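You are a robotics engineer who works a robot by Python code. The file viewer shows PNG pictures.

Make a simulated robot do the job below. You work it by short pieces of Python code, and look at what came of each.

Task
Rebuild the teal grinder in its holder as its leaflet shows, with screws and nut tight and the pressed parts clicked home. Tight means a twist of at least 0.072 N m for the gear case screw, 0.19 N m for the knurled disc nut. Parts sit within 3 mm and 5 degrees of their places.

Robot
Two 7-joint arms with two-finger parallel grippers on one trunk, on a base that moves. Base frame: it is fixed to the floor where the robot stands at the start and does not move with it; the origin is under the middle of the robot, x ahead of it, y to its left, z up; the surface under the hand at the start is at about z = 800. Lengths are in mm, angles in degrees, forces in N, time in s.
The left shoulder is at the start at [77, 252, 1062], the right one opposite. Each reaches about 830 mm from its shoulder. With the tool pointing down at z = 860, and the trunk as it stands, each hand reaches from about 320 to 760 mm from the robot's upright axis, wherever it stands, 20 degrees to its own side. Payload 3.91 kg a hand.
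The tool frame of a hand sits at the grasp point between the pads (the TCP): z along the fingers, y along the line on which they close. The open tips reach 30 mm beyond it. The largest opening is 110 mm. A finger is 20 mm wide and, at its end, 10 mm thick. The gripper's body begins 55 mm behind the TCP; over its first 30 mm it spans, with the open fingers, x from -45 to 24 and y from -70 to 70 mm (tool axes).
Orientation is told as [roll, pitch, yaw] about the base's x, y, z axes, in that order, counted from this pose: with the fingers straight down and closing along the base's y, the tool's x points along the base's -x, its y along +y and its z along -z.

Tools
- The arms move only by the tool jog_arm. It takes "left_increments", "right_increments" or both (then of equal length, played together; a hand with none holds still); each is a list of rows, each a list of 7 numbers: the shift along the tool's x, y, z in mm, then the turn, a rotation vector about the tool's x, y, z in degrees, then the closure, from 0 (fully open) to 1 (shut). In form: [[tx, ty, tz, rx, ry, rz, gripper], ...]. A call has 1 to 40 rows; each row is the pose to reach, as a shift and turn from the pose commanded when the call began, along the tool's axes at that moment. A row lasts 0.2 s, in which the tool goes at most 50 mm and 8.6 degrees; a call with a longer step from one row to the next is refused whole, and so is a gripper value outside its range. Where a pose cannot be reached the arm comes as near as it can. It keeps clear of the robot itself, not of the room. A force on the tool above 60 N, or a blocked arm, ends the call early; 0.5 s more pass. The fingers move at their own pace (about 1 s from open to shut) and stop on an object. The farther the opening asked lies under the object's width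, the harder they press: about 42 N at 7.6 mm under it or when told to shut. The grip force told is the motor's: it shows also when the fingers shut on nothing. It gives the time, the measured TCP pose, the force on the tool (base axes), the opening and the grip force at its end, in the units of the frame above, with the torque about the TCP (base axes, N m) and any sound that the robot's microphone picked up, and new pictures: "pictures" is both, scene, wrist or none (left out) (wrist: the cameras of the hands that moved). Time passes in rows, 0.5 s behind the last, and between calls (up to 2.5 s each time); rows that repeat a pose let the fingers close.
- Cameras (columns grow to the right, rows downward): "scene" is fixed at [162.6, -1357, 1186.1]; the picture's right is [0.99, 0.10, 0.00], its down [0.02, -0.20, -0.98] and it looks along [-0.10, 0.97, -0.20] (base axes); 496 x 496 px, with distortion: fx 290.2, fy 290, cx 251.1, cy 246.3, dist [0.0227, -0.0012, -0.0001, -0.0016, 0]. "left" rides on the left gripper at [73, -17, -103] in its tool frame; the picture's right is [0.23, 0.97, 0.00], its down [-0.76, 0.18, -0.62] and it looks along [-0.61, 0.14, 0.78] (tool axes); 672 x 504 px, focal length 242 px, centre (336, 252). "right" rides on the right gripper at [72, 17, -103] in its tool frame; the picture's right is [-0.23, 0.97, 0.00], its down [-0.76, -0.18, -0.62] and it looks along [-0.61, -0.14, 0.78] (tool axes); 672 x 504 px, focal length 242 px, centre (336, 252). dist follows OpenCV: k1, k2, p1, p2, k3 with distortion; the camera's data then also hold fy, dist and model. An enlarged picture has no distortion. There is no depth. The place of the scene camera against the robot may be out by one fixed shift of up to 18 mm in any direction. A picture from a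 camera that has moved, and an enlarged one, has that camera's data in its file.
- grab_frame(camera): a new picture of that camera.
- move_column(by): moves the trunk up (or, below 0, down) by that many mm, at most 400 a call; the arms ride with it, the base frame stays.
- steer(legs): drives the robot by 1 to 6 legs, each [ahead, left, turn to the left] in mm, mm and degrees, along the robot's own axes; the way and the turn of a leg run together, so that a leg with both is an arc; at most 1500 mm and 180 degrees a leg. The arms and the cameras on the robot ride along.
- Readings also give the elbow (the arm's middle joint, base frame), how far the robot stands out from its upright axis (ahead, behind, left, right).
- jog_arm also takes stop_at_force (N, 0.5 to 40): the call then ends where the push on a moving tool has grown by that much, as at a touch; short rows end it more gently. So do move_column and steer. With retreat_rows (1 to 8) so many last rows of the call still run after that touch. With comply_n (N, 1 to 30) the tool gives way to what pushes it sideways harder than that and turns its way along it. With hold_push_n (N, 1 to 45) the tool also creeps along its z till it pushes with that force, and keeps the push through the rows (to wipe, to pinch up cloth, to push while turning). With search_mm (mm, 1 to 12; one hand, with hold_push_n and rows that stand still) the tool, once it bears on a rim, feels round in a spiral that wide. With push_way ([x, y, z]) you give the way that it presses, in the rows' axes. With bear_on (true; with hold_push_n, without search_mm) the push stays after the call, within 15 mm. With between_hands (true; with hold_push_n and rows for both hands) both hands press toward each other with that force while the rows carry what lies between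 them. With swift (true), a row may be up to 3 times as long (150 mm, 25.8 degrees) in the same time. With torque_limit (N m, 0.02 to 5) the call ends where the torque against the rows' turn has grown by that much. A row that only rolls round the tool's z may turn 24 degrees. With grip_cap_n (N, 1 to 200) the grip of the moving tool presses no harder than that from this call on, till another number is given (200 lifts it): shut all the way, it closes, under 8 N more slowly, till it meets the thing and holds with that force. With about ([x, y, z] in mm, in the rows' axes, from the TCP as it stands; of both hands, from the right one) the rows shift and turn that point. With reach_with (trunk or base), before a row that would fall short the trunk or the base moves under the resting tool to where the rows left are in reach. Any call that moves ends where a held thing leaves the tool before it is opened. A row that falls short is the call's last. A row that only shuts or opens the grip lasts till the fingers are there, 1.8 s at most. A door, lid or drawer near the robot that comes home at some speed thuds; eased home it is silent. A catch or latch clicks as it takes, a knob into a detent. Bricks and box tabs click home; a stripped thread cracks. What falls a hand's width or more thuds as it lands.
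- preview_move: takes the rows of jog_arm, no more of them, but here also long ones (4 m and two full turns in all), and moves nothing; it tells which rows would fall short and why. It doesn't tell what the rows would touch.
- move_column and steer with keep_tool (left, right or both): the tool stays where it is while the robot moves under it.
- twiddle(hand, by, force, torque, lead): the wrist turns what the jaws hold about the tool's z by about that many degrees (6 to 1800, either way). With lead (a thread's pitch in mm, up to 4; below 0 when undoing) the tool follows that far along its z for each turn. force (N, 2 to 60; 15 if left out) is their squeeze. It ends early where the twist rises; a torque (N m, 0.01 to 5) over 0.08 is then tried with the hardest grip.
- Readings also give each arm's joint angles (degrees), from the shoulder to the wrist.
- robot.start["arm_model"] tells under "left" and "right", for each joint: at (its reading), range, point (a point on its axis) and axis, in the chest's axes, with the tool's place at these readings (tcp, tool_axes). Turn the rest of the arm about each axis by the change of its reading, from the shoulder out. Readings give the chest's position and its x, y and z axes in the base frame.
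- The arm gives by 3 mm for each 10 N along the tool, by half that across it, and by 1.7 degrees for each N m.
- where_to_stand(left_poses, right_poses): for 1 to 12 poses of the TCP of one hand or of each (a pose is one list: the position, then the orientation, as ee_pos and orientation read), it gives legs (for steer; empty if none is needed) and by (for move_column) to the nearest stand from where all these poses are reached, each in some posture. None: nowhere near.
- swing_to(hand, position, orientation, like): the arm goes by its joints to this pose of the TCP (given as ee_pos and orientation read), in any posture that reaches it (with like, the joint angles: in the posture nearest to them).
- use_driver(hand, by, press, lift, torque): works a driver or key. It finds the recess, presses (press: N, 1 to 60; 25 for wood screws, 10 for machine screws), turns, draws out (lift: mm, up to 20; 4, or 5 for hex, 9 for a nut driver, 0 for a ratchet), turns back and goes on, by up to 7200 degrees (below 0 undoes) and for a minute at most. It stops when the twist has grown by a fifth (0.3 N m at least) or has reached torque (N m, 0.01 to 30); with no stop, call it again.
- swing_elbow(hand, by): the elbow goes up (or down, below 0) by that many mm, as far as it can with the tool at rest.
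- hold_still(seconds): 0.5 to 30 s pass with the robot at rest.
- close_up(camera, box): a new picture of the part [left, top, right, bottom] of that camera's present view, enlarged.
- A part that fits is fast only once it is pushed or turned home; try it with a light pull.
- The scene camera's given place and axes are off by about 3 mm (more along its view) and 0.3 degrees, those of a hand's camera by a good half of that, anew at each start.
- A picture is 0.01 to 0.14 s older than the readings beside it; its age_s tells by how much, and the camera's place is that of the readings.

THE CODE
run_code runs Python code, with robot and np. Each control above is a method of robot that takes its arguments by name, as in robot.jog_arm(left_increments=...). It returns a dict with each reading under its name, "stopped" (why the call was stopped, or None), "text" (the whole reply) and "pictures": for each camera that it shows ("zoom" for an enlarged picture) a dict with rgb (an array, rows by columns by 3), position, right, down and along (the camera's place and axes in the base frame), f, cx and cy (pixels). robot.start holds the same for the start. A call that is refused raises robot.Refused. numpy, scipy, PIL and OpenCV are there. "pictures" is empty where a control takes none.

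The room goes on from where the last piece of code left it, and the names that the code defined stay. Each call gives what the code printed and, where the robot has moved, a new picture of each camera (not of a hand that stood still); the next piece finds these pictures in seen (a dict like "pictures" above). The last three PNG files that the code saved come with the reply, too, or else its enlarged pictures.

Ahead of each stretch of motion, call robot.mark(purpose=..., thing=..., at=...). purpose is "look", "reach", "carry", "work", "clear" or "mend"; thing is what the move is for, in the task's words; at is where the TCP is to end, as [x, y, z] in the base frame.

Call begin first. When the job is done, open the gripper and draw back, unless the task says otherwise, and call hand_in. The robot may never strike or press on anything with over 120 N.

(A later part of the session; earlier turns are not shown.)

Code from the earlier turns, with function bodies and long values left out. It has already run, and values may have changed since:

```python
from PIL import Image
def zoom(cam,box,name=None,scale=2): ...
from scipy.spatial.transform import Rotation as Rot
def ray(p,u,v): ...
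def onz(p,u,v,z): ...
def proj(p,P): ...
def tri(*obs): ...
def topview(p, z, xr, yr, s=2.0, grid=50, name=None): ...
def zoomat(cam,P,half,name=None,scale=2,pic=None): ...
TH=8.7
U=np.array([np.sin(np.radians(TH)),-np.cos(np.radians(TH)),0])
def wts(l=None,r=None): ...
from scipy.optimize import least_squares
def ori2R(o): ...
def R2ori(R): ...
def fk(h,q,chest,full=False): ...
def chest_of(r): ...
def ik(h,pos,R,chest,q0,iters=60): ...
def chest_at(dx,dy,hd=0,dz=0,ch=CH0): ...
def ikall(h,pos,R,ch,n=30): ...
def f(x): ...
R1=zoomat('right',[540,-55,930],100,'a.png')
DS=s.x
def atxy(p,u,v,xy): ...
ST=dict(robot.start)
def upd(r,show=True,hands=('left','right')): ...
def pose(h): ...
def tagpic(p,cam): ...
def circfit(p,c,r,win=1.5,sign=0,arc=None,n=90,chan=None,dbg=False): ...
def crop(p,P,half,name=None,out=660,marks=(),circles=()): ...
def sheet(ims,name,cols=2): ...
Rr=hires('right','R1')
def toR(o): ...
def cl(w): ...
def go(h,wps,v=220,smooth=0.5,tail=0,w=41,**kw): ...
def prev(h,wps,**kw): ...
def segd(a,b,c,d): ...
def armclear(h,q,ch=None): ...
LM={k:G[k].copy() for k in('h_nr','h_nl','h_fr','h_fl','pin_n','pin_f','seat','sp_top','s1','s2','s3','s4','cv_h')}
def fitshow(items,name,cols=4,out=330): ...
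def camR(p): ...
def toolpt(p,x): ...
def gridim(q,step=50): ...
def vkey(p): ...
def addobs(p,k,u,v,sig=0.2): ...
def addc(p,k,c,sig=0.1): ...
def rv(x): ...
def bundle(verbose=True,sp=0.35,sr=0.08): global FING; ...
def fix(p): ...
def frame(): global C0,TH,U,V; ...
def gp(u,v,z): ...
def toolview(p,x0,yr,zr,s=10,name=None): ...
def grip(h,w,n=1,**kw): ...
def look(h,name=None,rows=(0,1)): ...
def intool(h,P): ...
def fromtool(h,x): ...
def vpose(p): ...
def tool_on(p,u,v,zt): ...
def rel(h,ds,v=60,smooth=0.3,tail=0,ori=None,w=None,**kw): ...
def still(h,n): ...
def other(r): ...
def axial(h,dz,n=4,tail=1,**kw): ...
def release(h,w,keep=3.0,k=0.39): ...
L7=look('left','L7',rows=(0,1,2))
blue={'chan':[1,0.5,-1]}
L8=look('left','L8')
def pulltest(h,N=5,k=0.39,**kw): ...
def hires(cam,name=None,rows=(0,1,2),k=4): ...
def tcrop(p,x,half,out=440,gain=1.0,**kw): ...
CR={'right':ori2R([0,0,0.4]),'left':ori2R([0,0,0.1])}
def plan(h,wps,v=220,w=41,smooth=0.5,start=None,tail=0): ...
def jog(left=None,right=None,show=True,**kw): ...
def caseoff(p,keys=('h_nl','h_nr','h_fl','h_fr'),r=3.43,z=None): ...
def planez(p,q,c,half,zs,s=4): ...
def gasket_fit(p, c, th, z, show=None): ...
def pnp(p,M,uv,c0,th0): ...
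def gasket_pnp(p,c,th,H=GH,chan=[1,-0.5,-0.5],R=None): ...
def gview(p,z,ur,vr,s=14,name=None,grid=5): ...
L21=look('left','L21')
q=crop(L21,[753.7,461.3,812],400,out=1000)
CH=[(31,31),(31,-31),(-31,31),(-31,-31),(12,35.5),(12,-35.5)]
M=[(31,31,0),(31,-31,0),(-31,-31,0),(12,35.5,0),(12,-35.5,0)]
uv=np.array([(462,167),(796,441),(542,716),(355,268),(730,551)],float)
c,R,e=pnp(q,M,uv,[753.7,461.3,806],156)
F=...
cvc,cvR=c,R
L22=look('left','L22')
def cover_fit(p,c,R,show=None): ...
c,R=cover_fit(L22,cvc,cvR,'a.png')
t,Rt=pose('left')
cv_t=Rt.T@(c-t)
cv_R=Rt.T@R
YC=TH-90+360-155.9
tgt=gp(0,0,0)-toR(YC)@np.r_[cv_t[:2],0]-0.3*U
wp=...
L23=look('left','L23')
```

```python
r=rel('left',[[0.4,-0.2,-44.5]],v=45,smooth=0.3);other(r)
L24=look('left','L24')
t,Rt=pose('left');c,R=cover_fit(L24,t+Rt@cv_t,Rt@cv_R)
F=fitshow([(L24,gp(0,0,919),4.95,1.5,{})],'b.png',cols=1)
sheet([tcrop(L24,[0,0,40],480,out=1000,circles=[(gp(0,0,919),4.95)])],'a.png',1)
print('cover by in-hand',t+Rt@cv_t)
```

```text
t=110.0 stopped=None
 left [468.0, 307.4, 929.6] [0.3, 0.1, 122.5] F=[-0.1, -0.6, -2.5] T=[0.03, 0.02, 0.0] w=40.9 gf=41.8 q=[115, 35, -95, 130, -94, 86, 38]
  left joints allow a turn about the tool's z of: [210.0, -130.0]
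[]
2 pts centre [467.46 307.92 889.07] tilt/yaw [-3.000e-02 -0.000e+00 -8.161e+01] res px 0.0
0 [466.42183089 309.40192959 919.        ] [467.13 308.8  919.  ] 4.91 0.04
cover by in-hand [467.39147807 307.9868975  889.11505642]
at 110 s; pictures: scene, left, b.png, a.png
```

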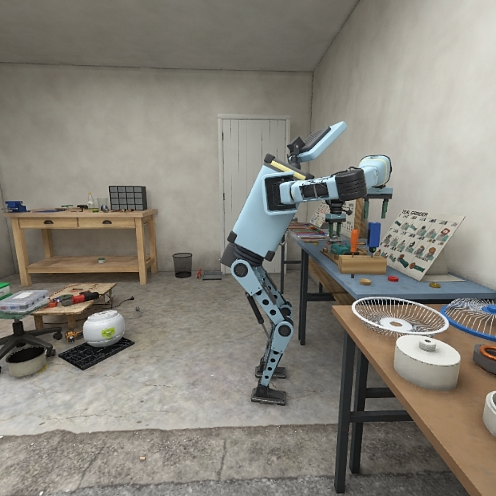

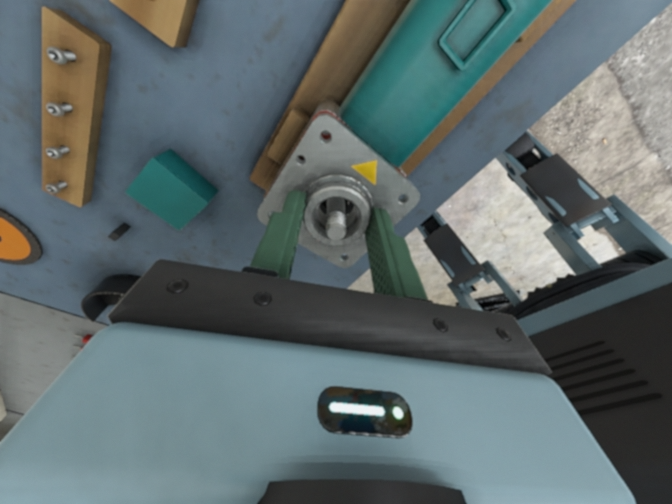

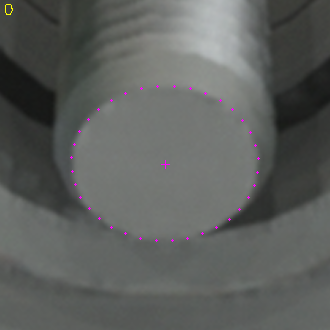

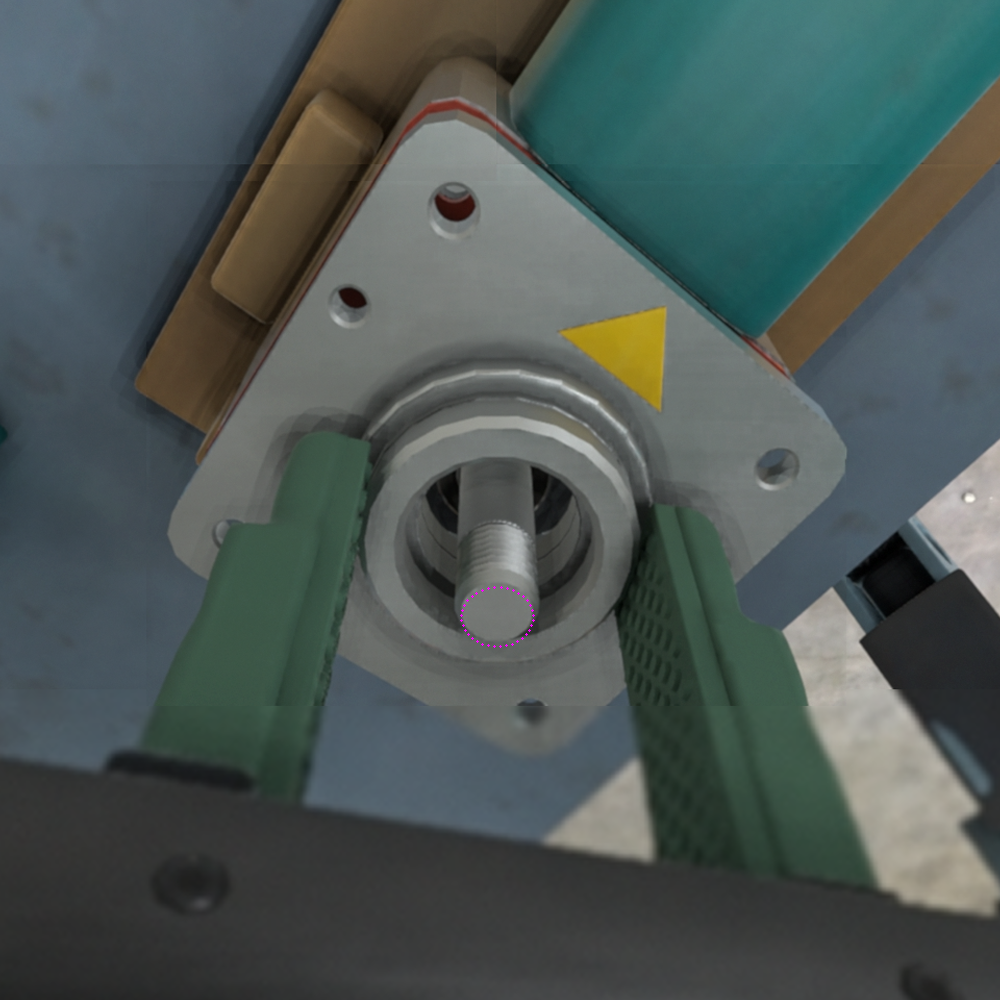

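```python
r=rel('left',[[-0.4,1.5,-5],[-0.4,1.5,-21]],v=15,smooth=0.3,stop_at_force=8);other(r)
L25=look('left','L25');t,Rt=pose('left');print('cover',t+Rt@cv_t)
sheet([tcrop(L25,[0,0,40],480,out=1000)],'a.png',1)
```

```text
t=112.2 stopped=stopped in row 8 (left hand): the force on the tool changed by as much as was asked; the commanded pose now lies on the row's line, as far along as the tool got
 left [467.6, 308.4, 915.2] [0.3, 0.1, 122.5] F=[-0.1, -0.4, 0.7] T=[-0.06, 0.02, -0.04] w=40.9 gf=42.0 q=[114, 35, -97, 130, -96, 84, 38]
  left joints allow a turn about the tool's z of: [210.0, -130.0]
  stopped in row 8 (left hand): the force on the tool changed by as much as was asked; the commanded pose now lies on the row's line, as far along as the tool got
["stopped in row 8 (left hand): the force on the tool changed by as much as was asked; the commanded pose now lies on the row's line, as far along as the tool got"]
cover [466.99147807 308.9868975  874.71505642]
at 112 s; pictures: scene, left, a.png
```

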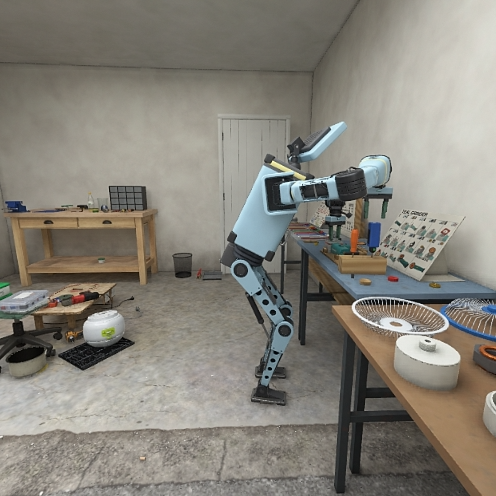

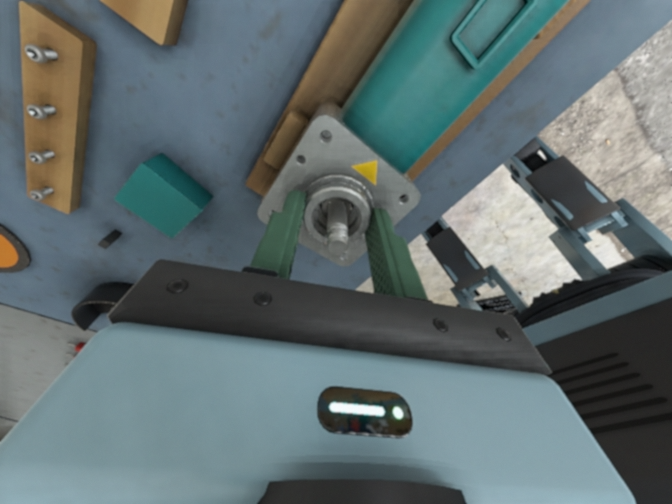

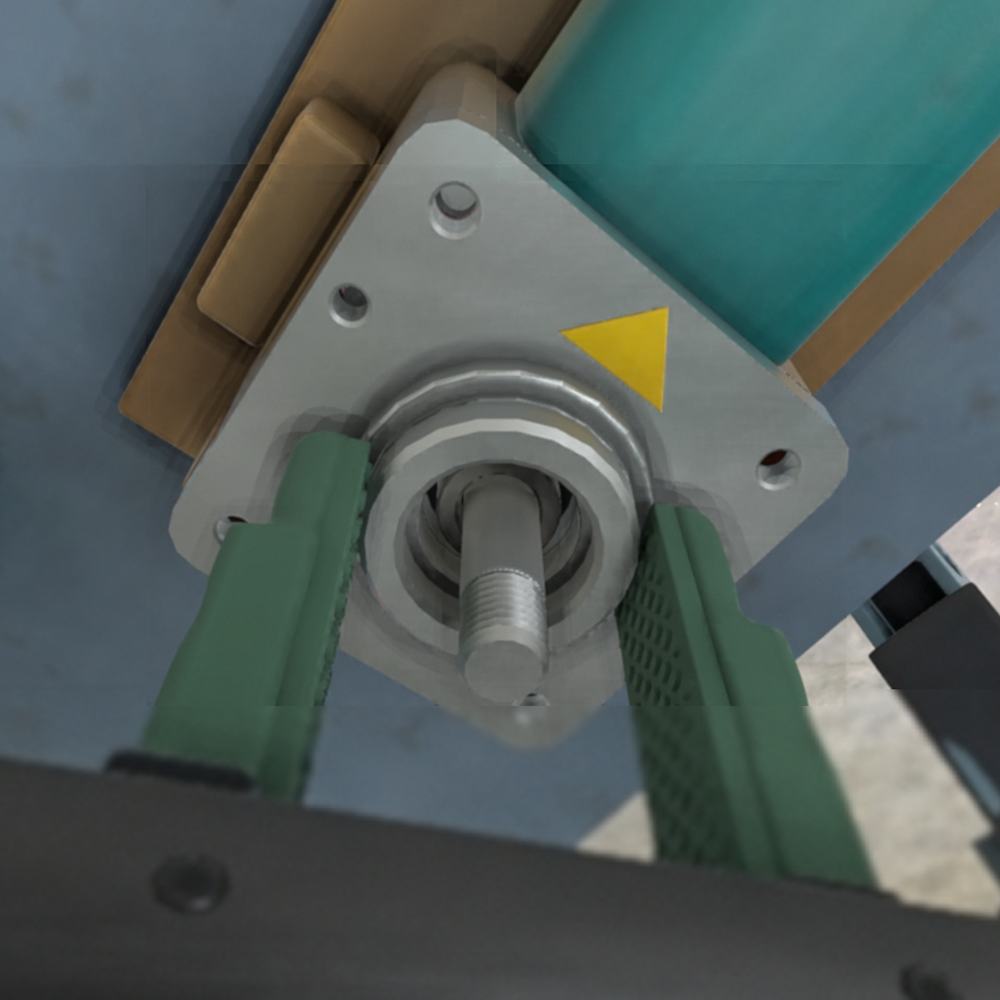

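```python
print(circfit(L25,gp(0,0,919),4.95,1.5))
d=-1.2*U
r=rel('left',[d+[0,0,0.5],d+[0,0,-8.5]],v=7,smooth=0.2,stop_at_force=10);other(r)
L26=look('left','L26');t,Rt=pose('left');print('cover',t+Rt@cv_t)
sheet([tcrop(L26,[0,0,40],480,out=1000)],'a.png',1)
```

```text
(array([466.70728921, 308.74465164, 919.        ]), np.float64(4.906670583241383), 0.031166900521089502)
t=114.9 stopped=stopped in row 9 (left hand): the force on the tool changed by as much as was asked; the commanded pose now lies on the row's line, as far along as the tool got
 left [466.5, 309.7, 910.9] [-0.1, 0.1, 122.6] F=[-3.0, -0.7, 0.7] T=[0.02, 0.0, 0.03] w=40.9 gf=42.7 q=[113, 35, -98, 130, -97, 84, 38]
  left joints allow a turn about the tool's z of: [210.0, -130.0]
  stopped in row 9 (left hand): the force on the tool changed by as much as was asked; the commanded pose now lies on the row's line, as far along as the tool got
["stopped in row 9 (left hand): the force on the tool changed by as much as was asked; the commanded pose now lies on the row's line, as far along as the tool got"]
cover [466.12855762 310.4381069  870.41466151]
at 115 s; pictures: scene, left, a.png
```

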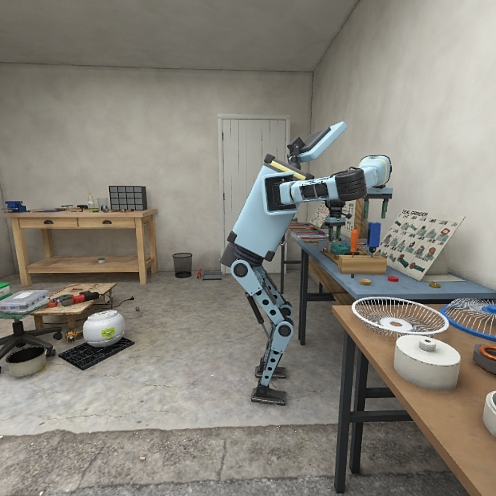

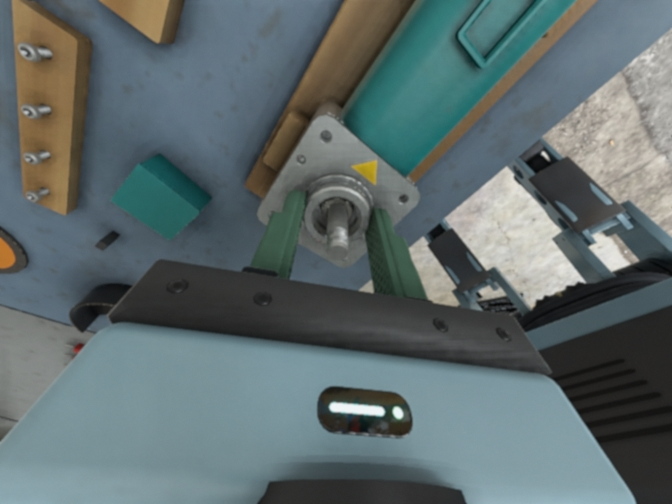

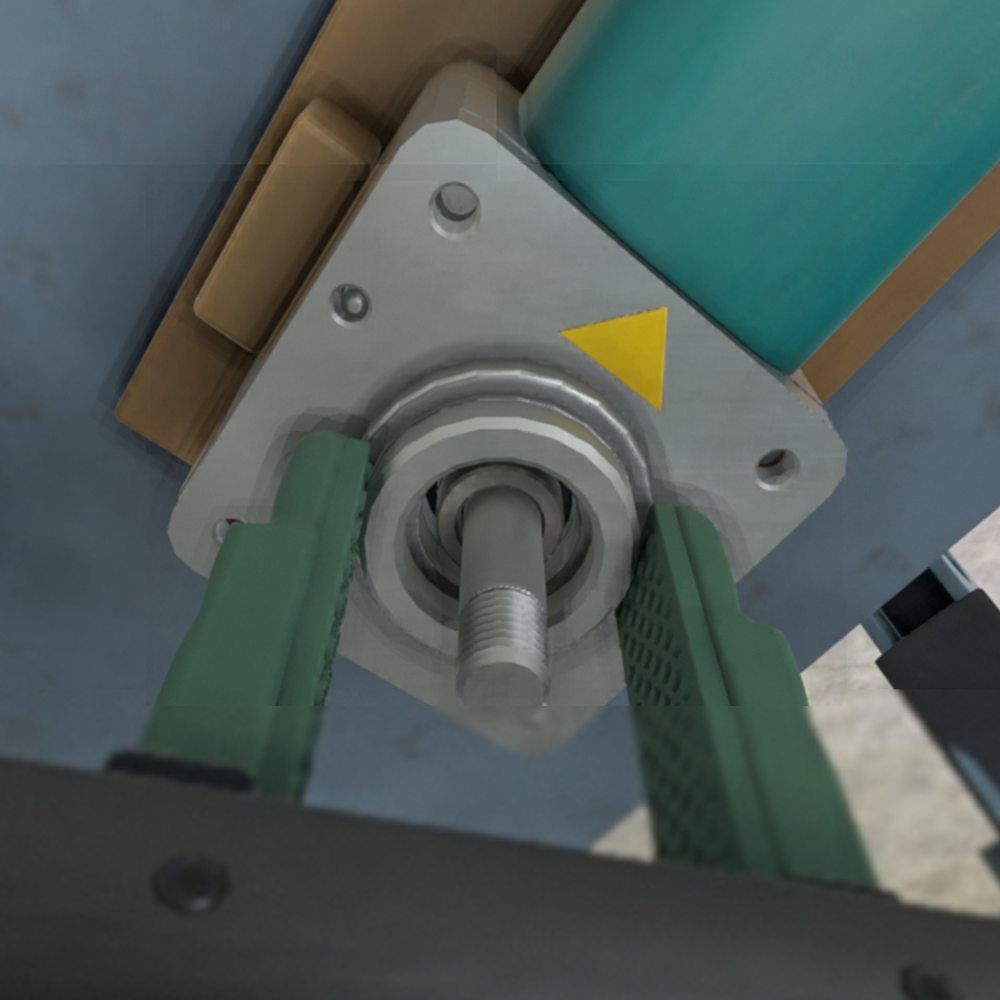

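```python
robot.mark(purpose='work',thing='gear case cover',at=[466.5,309.7,910])
r=jog(left=still('left',6),hold_push_n=25);other(r)
L27=look('left','L27');t,Rt=pose('left');print('cover',t+Rt@cv_t)
sheet([tcrop(L27,[22,-22,40],130,out=660),tcrop(L27,[20,35,40],130,out=660)],'a.png',2)
```

```text
t=116.2 stopped=None
 left [466.3, 309.7, 910.7] [-0.2, 0.1, 122.6] F=[-1.5, 3.9, 22.5] T=[0.07, 0.06, 0.04] w=40.9 gf=41.9 q=[113, 35, -98, 130, -97, 84, 38]
  left_mean force: [-2.02, 2.49, 19.42]
  right_mean force: [0.0, 0.02, 0.11]
  left joints allow a turn about the tool's z of: [210.0, -140.0]
[]
cover [465.98808298 310.47617539 870.21487108]
at 116 s; pictures: scene, a.png
```

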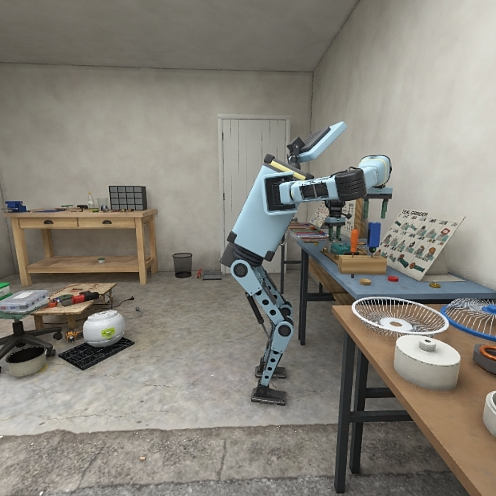

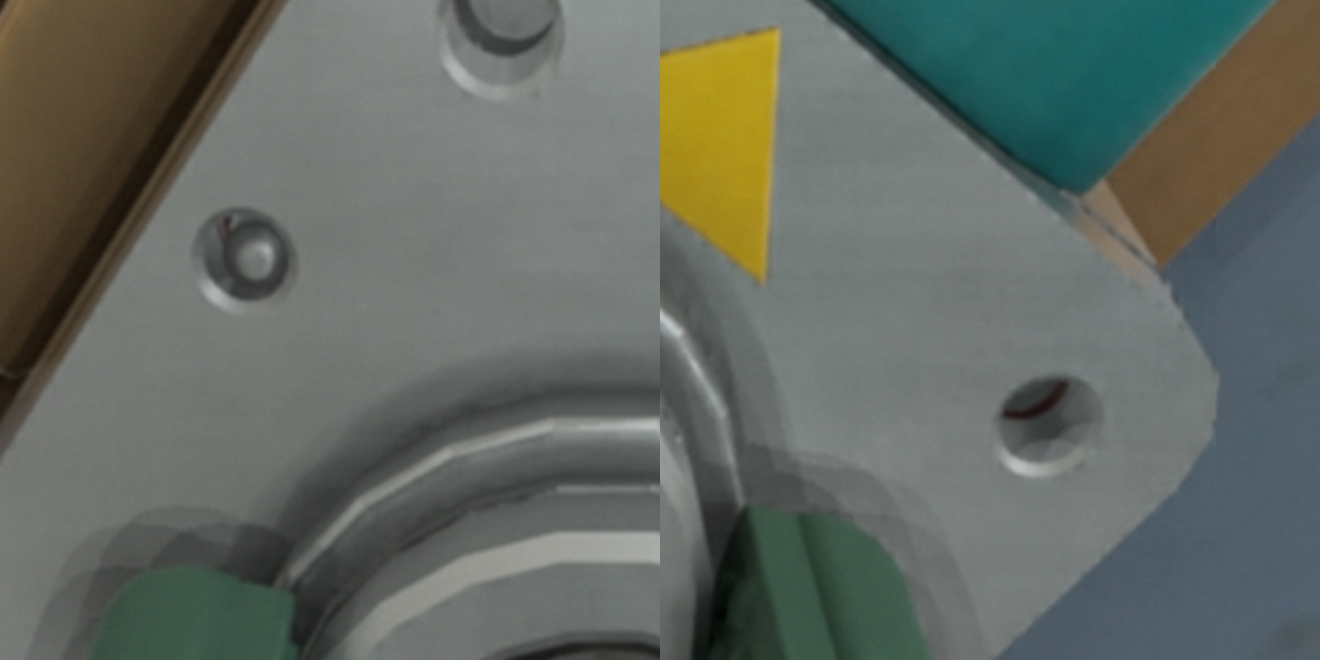

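```python
robot.mark(purpose='clear',thing='gear case cover',at=[500,520,985])
release('left',56)
p,_=pose('left')
go('left',[([p[0],p[1],970],None,56,160),([490,420,985],60,56),([490,500,985],0,56)])
L28=look('left','L28')
R12=look('right','R12')
topview(R12,1025.8,(540,605),(-80,-12),10,5,'a.png')
sheet([crop(R12,[571,-45,930],230),crop(L28,gp(0,0,880),260)],'b.png')
```

```text
t=117.5 stopped=None
 left [467.1, 310.0, 907.5] [0.2, -0.2, 122.6] F=[0.5, 0.4, -0.3] T=[0.02, 0.01, 0.01] w=55.7 gf=0.0 q=[113, 35, -98, 129, -97, 84, 38]
  left joints allow a turn about the tool's z of: [210.0, -130.0]
[]
t=121.9 stopped=None
 left [490.3, 499.5, 985.1] [-0.2, 0.0, 0.2] F=[0.2, -0.4, -0.1] T=[-0.01, 0.03, -0.01] w=55.7 gf=0.1 q=[119, 70, -88, 131, -86, 92, -119]
  left joints allow a turn about the tool's z of: [50.0, -290.0]
at 122 s; pictures: scene, left, a.png, b.png
```

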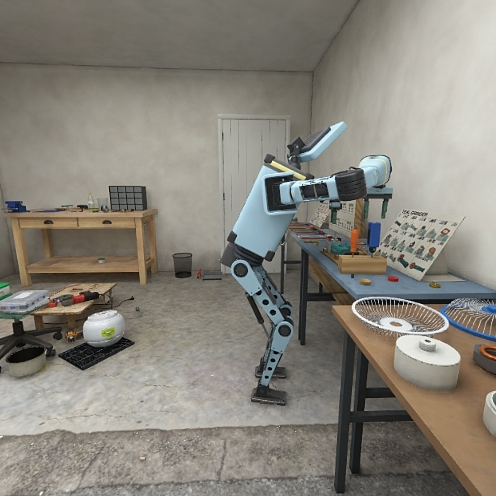

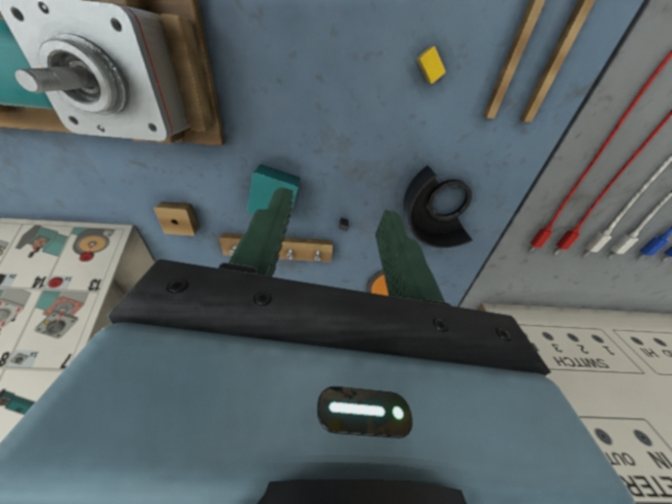

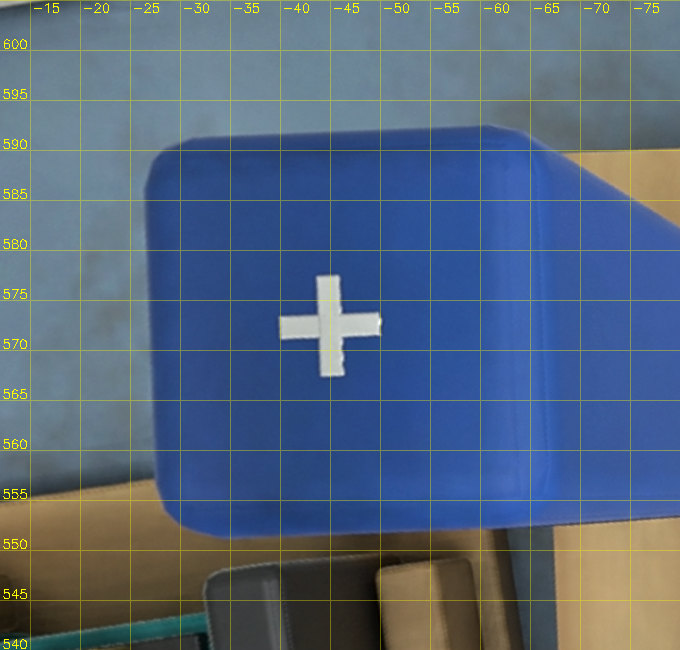

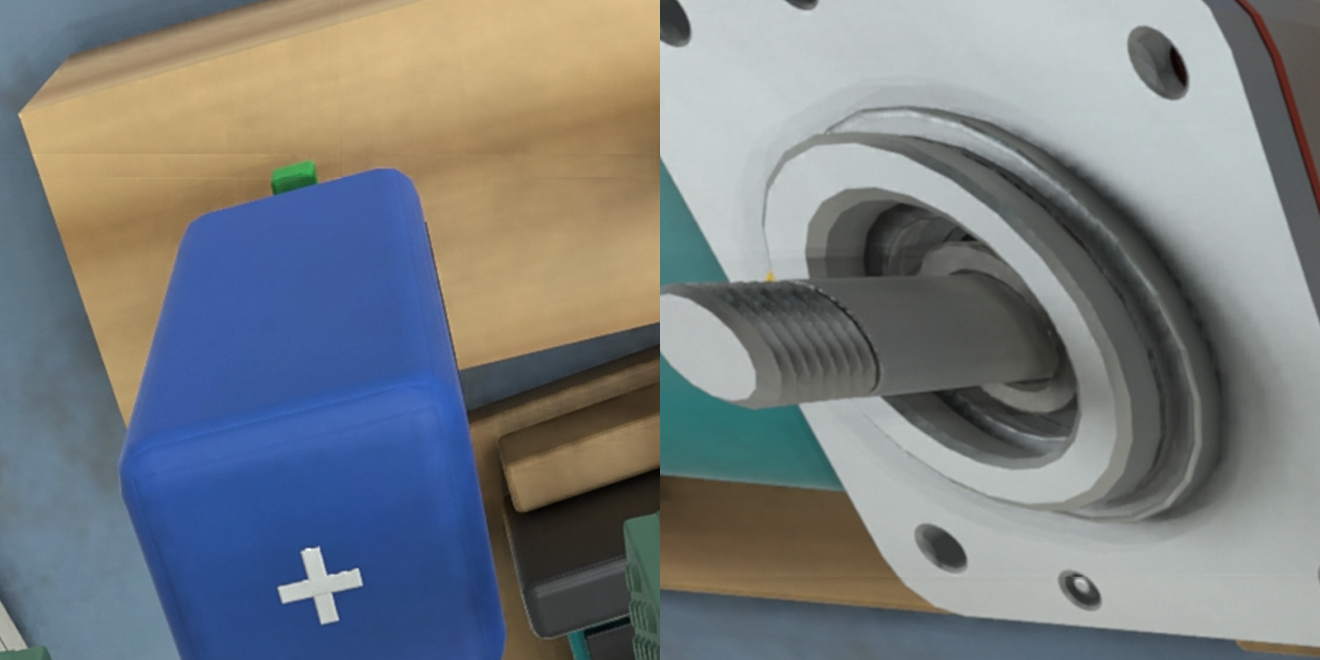

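```python
RD=rv([-0.55,0,0])@toR(92)
robot.mark(purpose='reach',thing='electric screwdriver',at=[572.4,-45.5,983])
go('right',[([572.4,-45.0,1045],RD,62),([572.4,-45.5,983],RD,56)],v=90,smooth=0.4)
R13=look('right','R13',rows=(0,1));sheet([tcrop(R13,[0,0,30],420,out=900)],'a.png',1)
```

```text
t=123.9 stopped=None
 right [570.7, -44.5, 982.0] [0.5, 0.3, 92.0] F=[-0.4, -0.8, 0.4] T=[0.0, 0.01, 0.01] w=56.8 gf=0.1 q=[113, 52, -82, 114, 91, -96, -30]
  right joints allow a turn about the tool's z of: [200.0, -140.0]
at 124 s; pictures: scene, right, a.png
```

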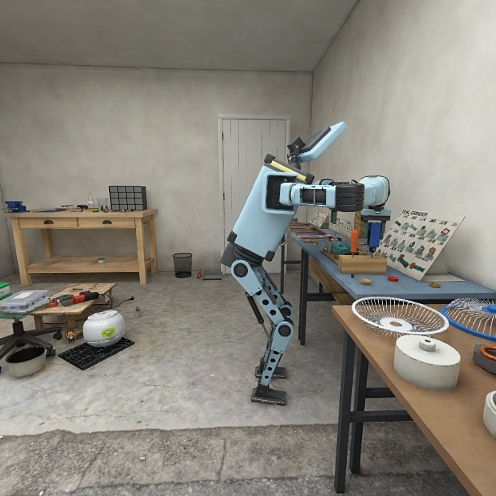

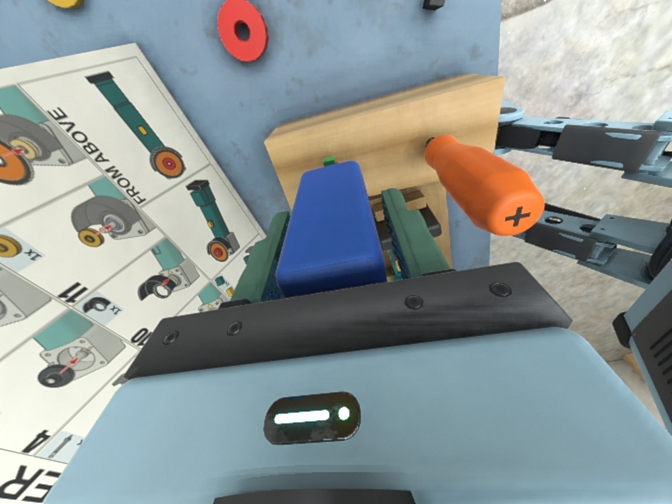

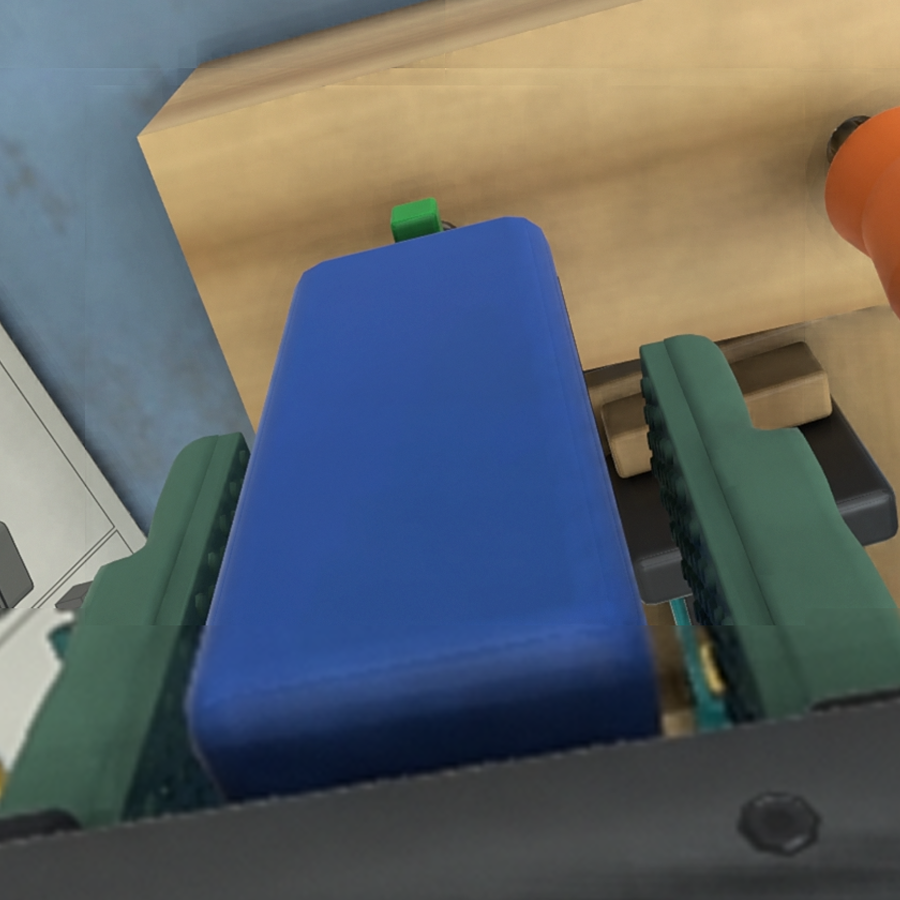

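```python
def trim(h,Rdes): return toR(Rdes)@pose(h)[1].T@CR[h]
go('right',[([572.3,-45.3,982],trim('right',RD),46)],v=10,smooth=0.2)
grip('right',0)
DRV=(pose('right')[0].copy(),pose('right')[1].copy())
R14=look('right','R14',rows=(0,))
robot.mark(purpose='carry',thing='electric screwdriver',at=[572,-45,1085])
r=rel('right',[[0,0.3,30],[0,0.8,100]],v=100,smooth=0.5);other(r)
R15=look('right','R15',rows=(0,))
sheet([tcrop(R14,[0,0,130],110,out=660),tcrop(R15,[0,0,130],110,out=660)],'a.png',2)
Z=zoom('scene',[358,215,398,265],'b.png',2)
```

```text
t=124.8 stopped=None
 right [571.6, -45.7, 982.4] [0.0, 0.3, 91.9] F=[1.2, -0.1, -0.1] T=[-0.01, 0.03, -0.03] w=45.7 gf=0.1 q=[114, 53, -84, 115, 91, -95, -30]
  right joints allow a turn about the tool's z of: [200.0, -140.0]
t=125.7 stopped=None
 right [571.6, -45.8, 982.4] [0.0, 0.8, 92.0] F=[0.1, -0.1, -1.1] T=[0.02, 0.0, -0.03] w=41.8 gf=42.2 q=[114, 53, -84, 115, 91, -95, -30]
  left_mean force: [0.1, -0.01, 0.12]
  right_mean force: [-0.16, 0.0, -0.2]
  right joints allow a turn about the tool's z of: [200.0, -140.0]
t=127.7 stopped=None
 right [573.5, -45.7, 1081.8] [0.0, 0.7, 92.0] F=[-0.2, -1.0, -3.8] T=[0.02, 0.03, 0.03] w=41.8 gf=41.8 q=[124, 50, -78, 110, 101, -105, -30]
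  right joints allow a turn about the tool's z of: [200.0, -140.0]
[]
at 128 s; pictures: scene, right, a.png, b.png
```

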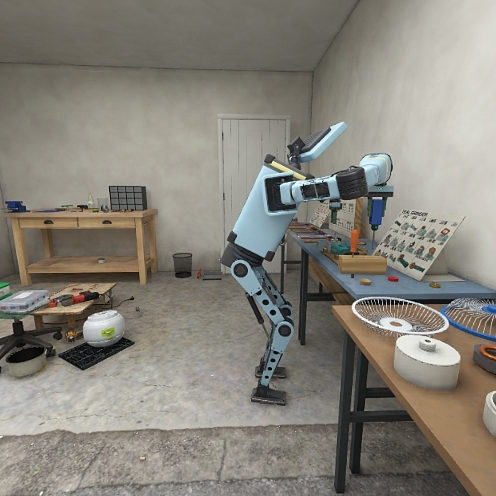

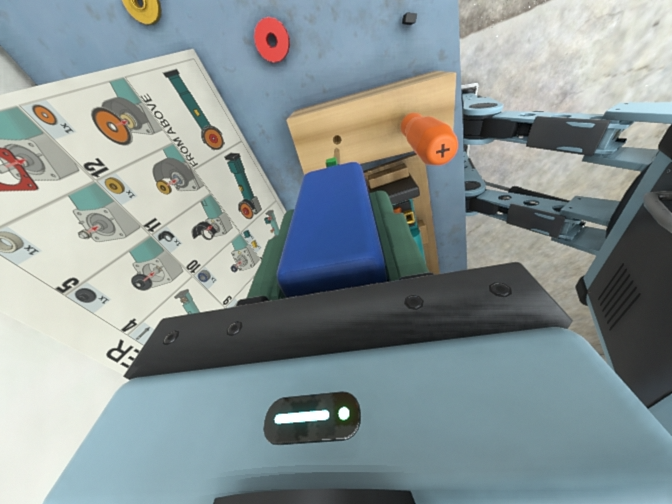

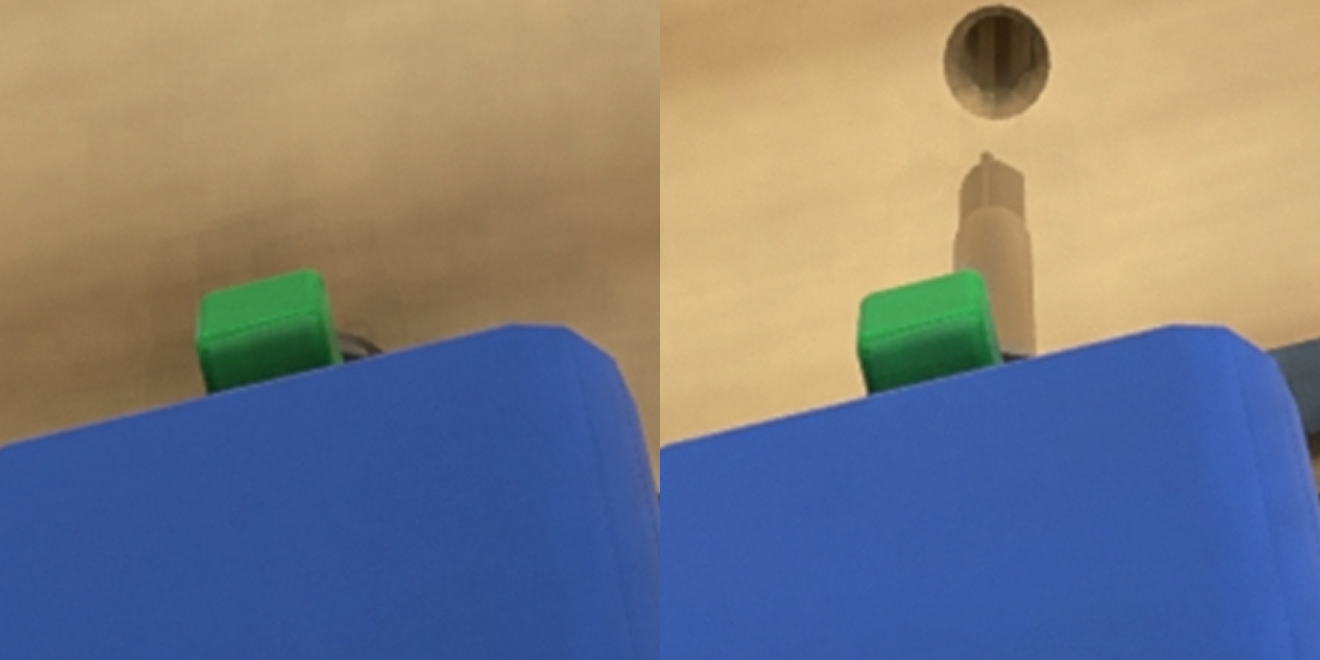

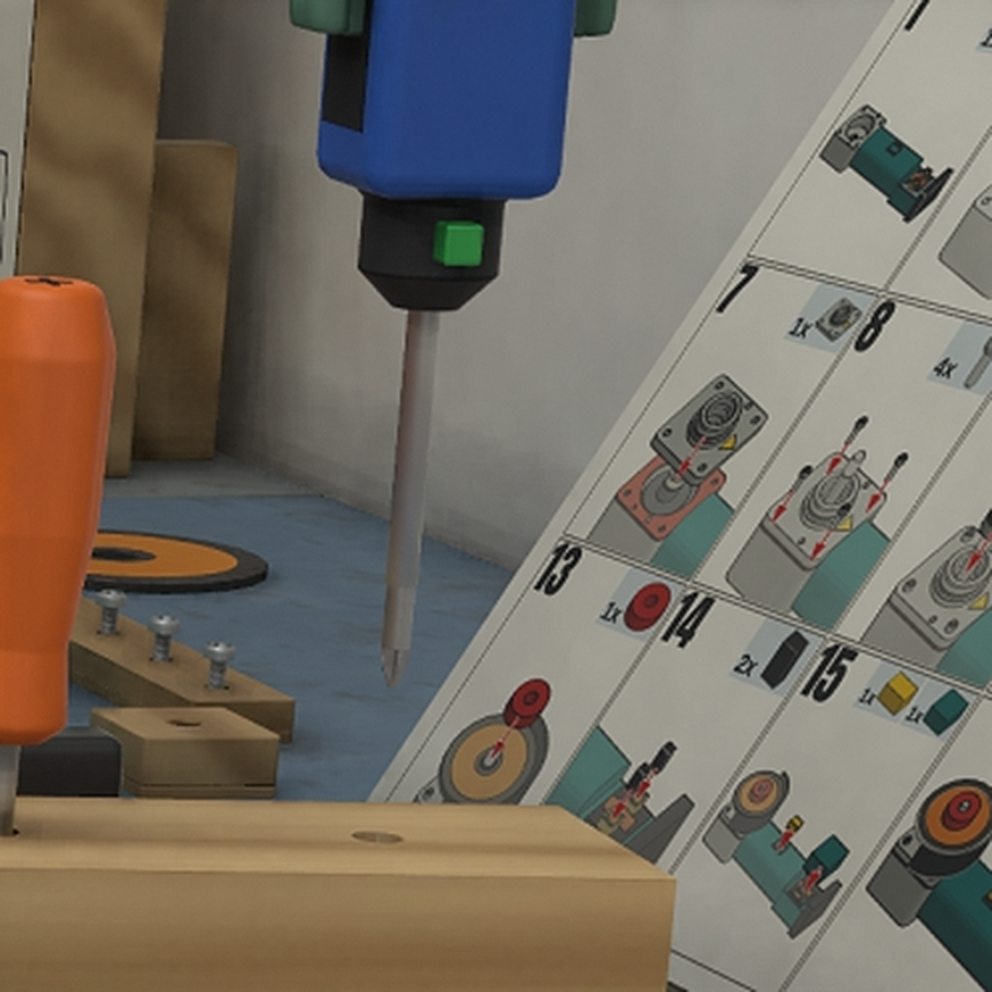

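```python
def fixscene(Z,obs):
    Z=dict(Z);Z['position']=Z['position']+DS+[-1.8,-1.9,2.3]
    if obs:
        def f(x):
            p=dict(Z);p['position']=Z['position']+x
            return np.r_[np.concatenate([proj(p,P)-np.array(q) for P,q in obs]),x*0.2]
        s=least_squares(f,np.zeros(3));Z['position']=Z['position']+s.x;print('scene shift',s.x.round(1))
    return Z
qa=tcrop(R15,[0,0,130],110,out=660)
hole=onz(qa,997-660,62,869.0);print('hole',hole)
Zs=fixscene(Z,[(hole,(378/2,836/2))])
tipw,e=tri((Zs,392/2,688/2),(qa,988-660,153));print(tipw,e,intool('right',tipw))
nose=atxy(Zs,423/2,311/2,tipw[:2]);print('nose',nose)
for zt in(176,177,178,179,180): print(tool_on(qa,988-660,155,zt))
# bar
gz=atxy(Zs,461/2,245/2,[573.5,-70]);print('green end (assuming y -70)',gz)
print('green',tri((Zs,461/2,245/2),(qa,925-660,300)))
q=crop(Rr,[573,-45,980],260);q2=crop(R1,[573,-45,940],330)
print('red corner',tri((q,619,116),(q2,1119-660,180)),tri((q,635,138),(q2,1129-660,222)))
```

```text
hole [572.68482982 -47.80089807 869.        ]
scene shift [ 1.1 -0.7 -1.7]
[573.25 -47.9  903.02] [0.35, 0.35] [5.61610035e-03 3.26626600e-01 1.78793412e+02]
nose [572.5 -47.7 988.1]
[6.94043817e-01 1.28274189e-01 1.76000000e+02]
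[4.27909989e-01 6.88608002e-02 1.77000000e+02]
[1.61776161e-01 9.44741175e-03 1.78000000e+02]
[-1.04357667e-01 -4.99659767e-02  1.79000000e+02]
[-3.70491494e-01 -1.09379365e-01  1.80000000e+02]
green end (assuming y -70) [ 572.4  -69.7 1005.8]
green (array([ 573.67,  -66.38, 1005.37]), [0.19, 0.19])
red corner (array([567.56, -15.9 , 902.7 ]), [0.2, 0.2]) (array([574.74, -14.77, 906.28]), [2.21, 2.21])
at 128 s; pictures: none, as the robot has not moved
```

```python
TIP=np.array([0,0,178.6])
ch=chest_of(ST)
for dx,dy in((0,200),(0,240),(0,280),(20,240),(-20,260)):
    c2=(ch[0]+[dx,dy,0],ch[1]);out=[]
    for P in[LM['s1']+[0,0,183],LM['s4']+[0,0,183],LM['s4']+[0,0,260],LM['h_nr']+[0,0,190],LM['h_nl']+[0,0,190],LM['h_fr']+[0,0,190],LM['h_nr']+[0,0,250]]:
        q,e,m,el=ik('right',P,toR(92),c2,ST['right_joint angles']);out.append((round(e),round(m),int(q[1]),int(q[3]),int(q[5])))
    print(dx,dy,out)
```

```text
0 200 [(0, 24, 10, 76, -90), (0, 13, -9, 58, -92), (0, 12, -11, 53, -97), (0, 10, 38, 133, -90), (0, 15, 25, 129, -88), (0, 22, 35, 121, -91), (0, 15, 37, 129, -95)]
0 240 [(0, 24, 16, 82, -90), (0, 21, -1, 68, -91), (0, 19, -3, 63, -96), (0, 7, 46, 136, -92), (0, 10, 33, 133, -89), (0, 19, 42, 124, -92), (0, 12, 45, 131, -97)]
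0 280 [(0, 24, 22, 86, -90), (0, 24, 5, 75, -90), (0, 19, 3, 71, -95), (0, 5, 54, 138, -94), (0, 7, 41, 136, -91), (0, 18, 50, 126, -94), (0, 10, 53, 133, -99)]
20 240 [(0, 25, 18, 87, -90), (0, 23, 0, 73, -90), (0, 19, -1, 69, -95), (0, 4, 46, 140, -92), (0, 7, 33, 136, -89), (0, 15, 43, 128, -92), (0, 9, 45, 135, -97)]
-20 260 [(0, 24, 17, 78, -91), (0, 23, 0, 66, -91), (0, 18, -1, 61, -96), (0, 10, 49, 134, -93), (0, 12, 37, 131, -91), (0, 21, 45, 121, -93), (0, 15, 48, 129, -98)]
at 128 s; pictures: none, as the robot has not moved
```

```python
robot.mark(purpose='carry',thing='electric screwdriver',at=(LM['s1']+[0,0,187]).tolist())
r=upd(robot.steer(legs=[[0,200,0]]));print(ST['robot x, y, heading'])
CR={h:pose(h)[1] for h in CR}
def tipgo(P,ori=92,via=(),v=200,vend=80,**kw):
    R=toR(ori);wps=[(np.array(x,float)-R@TIP,R) for x in via]+[(np.array(P,float)-R@TIP,R,None,vend)]
    return go('right',wps,v=v,**kw)
s=LM['s1']
tipgo(s+[0,0,9],via=[[610,270,900],s+[0,0,45]])
def screwlook(P,name='a.png',r0=2.8,half=70):
    p=look('right',rows=(0,));tw=fromtool('right',TIP)
    q=crop(p,P,half,out=800,marks=[P,tw,[tw[0],tw[1],P[2]]]);gridim(q,100);Image.fromarray(q['im']).save(name);print('tip',tw.round(2),'aim',np.round(P,2));return q
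q=screwlook(s)
```

```text
t=130.2 stopped=None
 left [490.5, 697.7, 985.6] [-0.2, 0.1, 0.4] F=[-0.8, 0.1, -0.2] T=[-0.02, 0.01, 0.0] w=55.7 gf=0.1 q=[119, 70, -88, 131, -86, 93, -119]
 right [573.3, 154.6, 1081.8] [0.0, 0.5, 92.1] F=[-0.6, -0.4, -3.0] T=[0.0, -0.01, -0.01] w=41.8 gf=42.1 q=[124, 50, -78, 110, 101, -105, -30]
[114.4, 398.5, -0.1]
t=132.9 stopped=None
 right [656.9, 388.0, 1010.7] [0.1, 0.2, 92.1] F=[0.0, -0.2, -2.4] T=[0.0, -0.02, -0.01] w=41.8 gf=42.1 q=[120, 10, -88, 76, 94, -94, -26]
  right joints allow a turn about the tool's z of: [200.0, -140.0]
tip [656.61 387.37 832.1 ] aim [656.43 388.27 824.71]
at 133 s; pictures: scene, right, left, a.png
```

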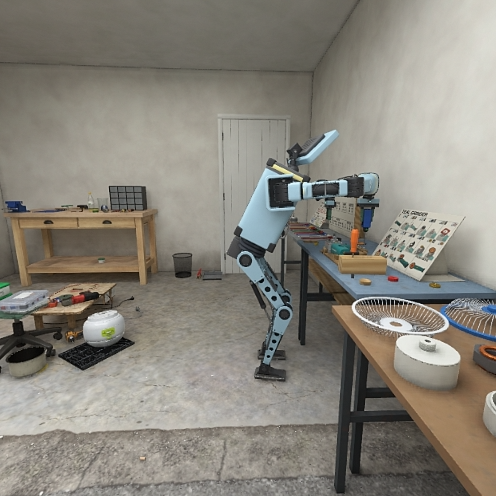

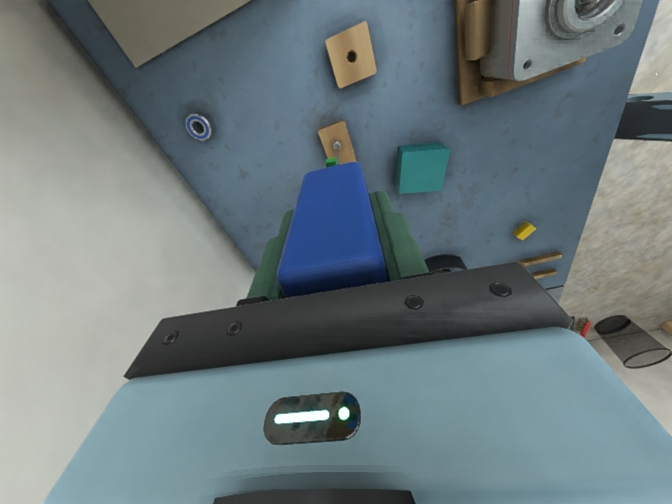

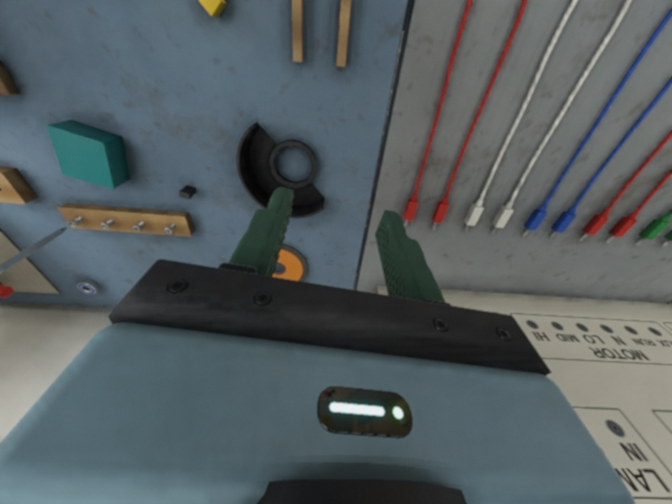

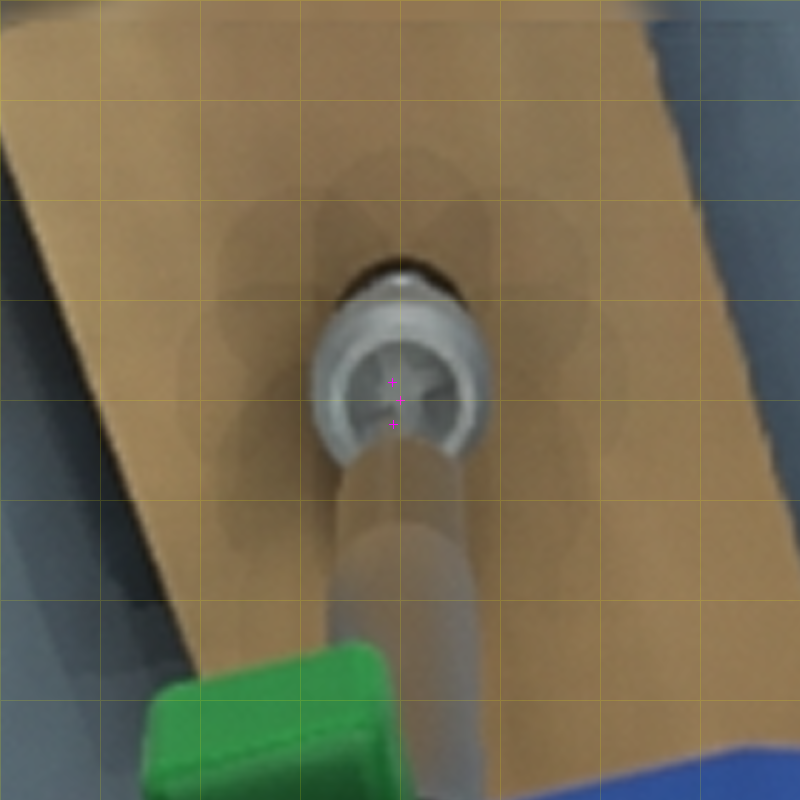

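```python
L29=look('left','L29',rows=(0,1))
robot.mark(purpose='reach',thing='gear case screw',at=(LM['s1']+[0,0,176]).tolist())
r=upd(robot.use_driver(hand='right',by=360,press=6,lift=20),hands=('right',));other(r)
CR['right']=pose('right')[1]
L30=look('left',rows=(1,));tw=fromtool('right',TIP);print(tw)
sheet([crop(L30,tw,120),tcrop(look('right',rows=(0,)),TIP,70,out=660)],'a.png')
```

```text
t=225.6 stopped=the bit has found no recess
 right [661.4, 386.3, 1001.8] [0.0, 0.2, 26.2] F=[0.8, 0.0, -3.1] T=[0.0, 0.0, 0.01] w=41.8 gf=41.7 q=[116, 10, -82, 76, 88, -98, 40]
  turned: 0.0
['turned: 0.0', 'stopped: the bit has found no recess']
[660.84062191 386.02475185 823.20108809]
at 226 s; pictures: scene, right, a.png
```

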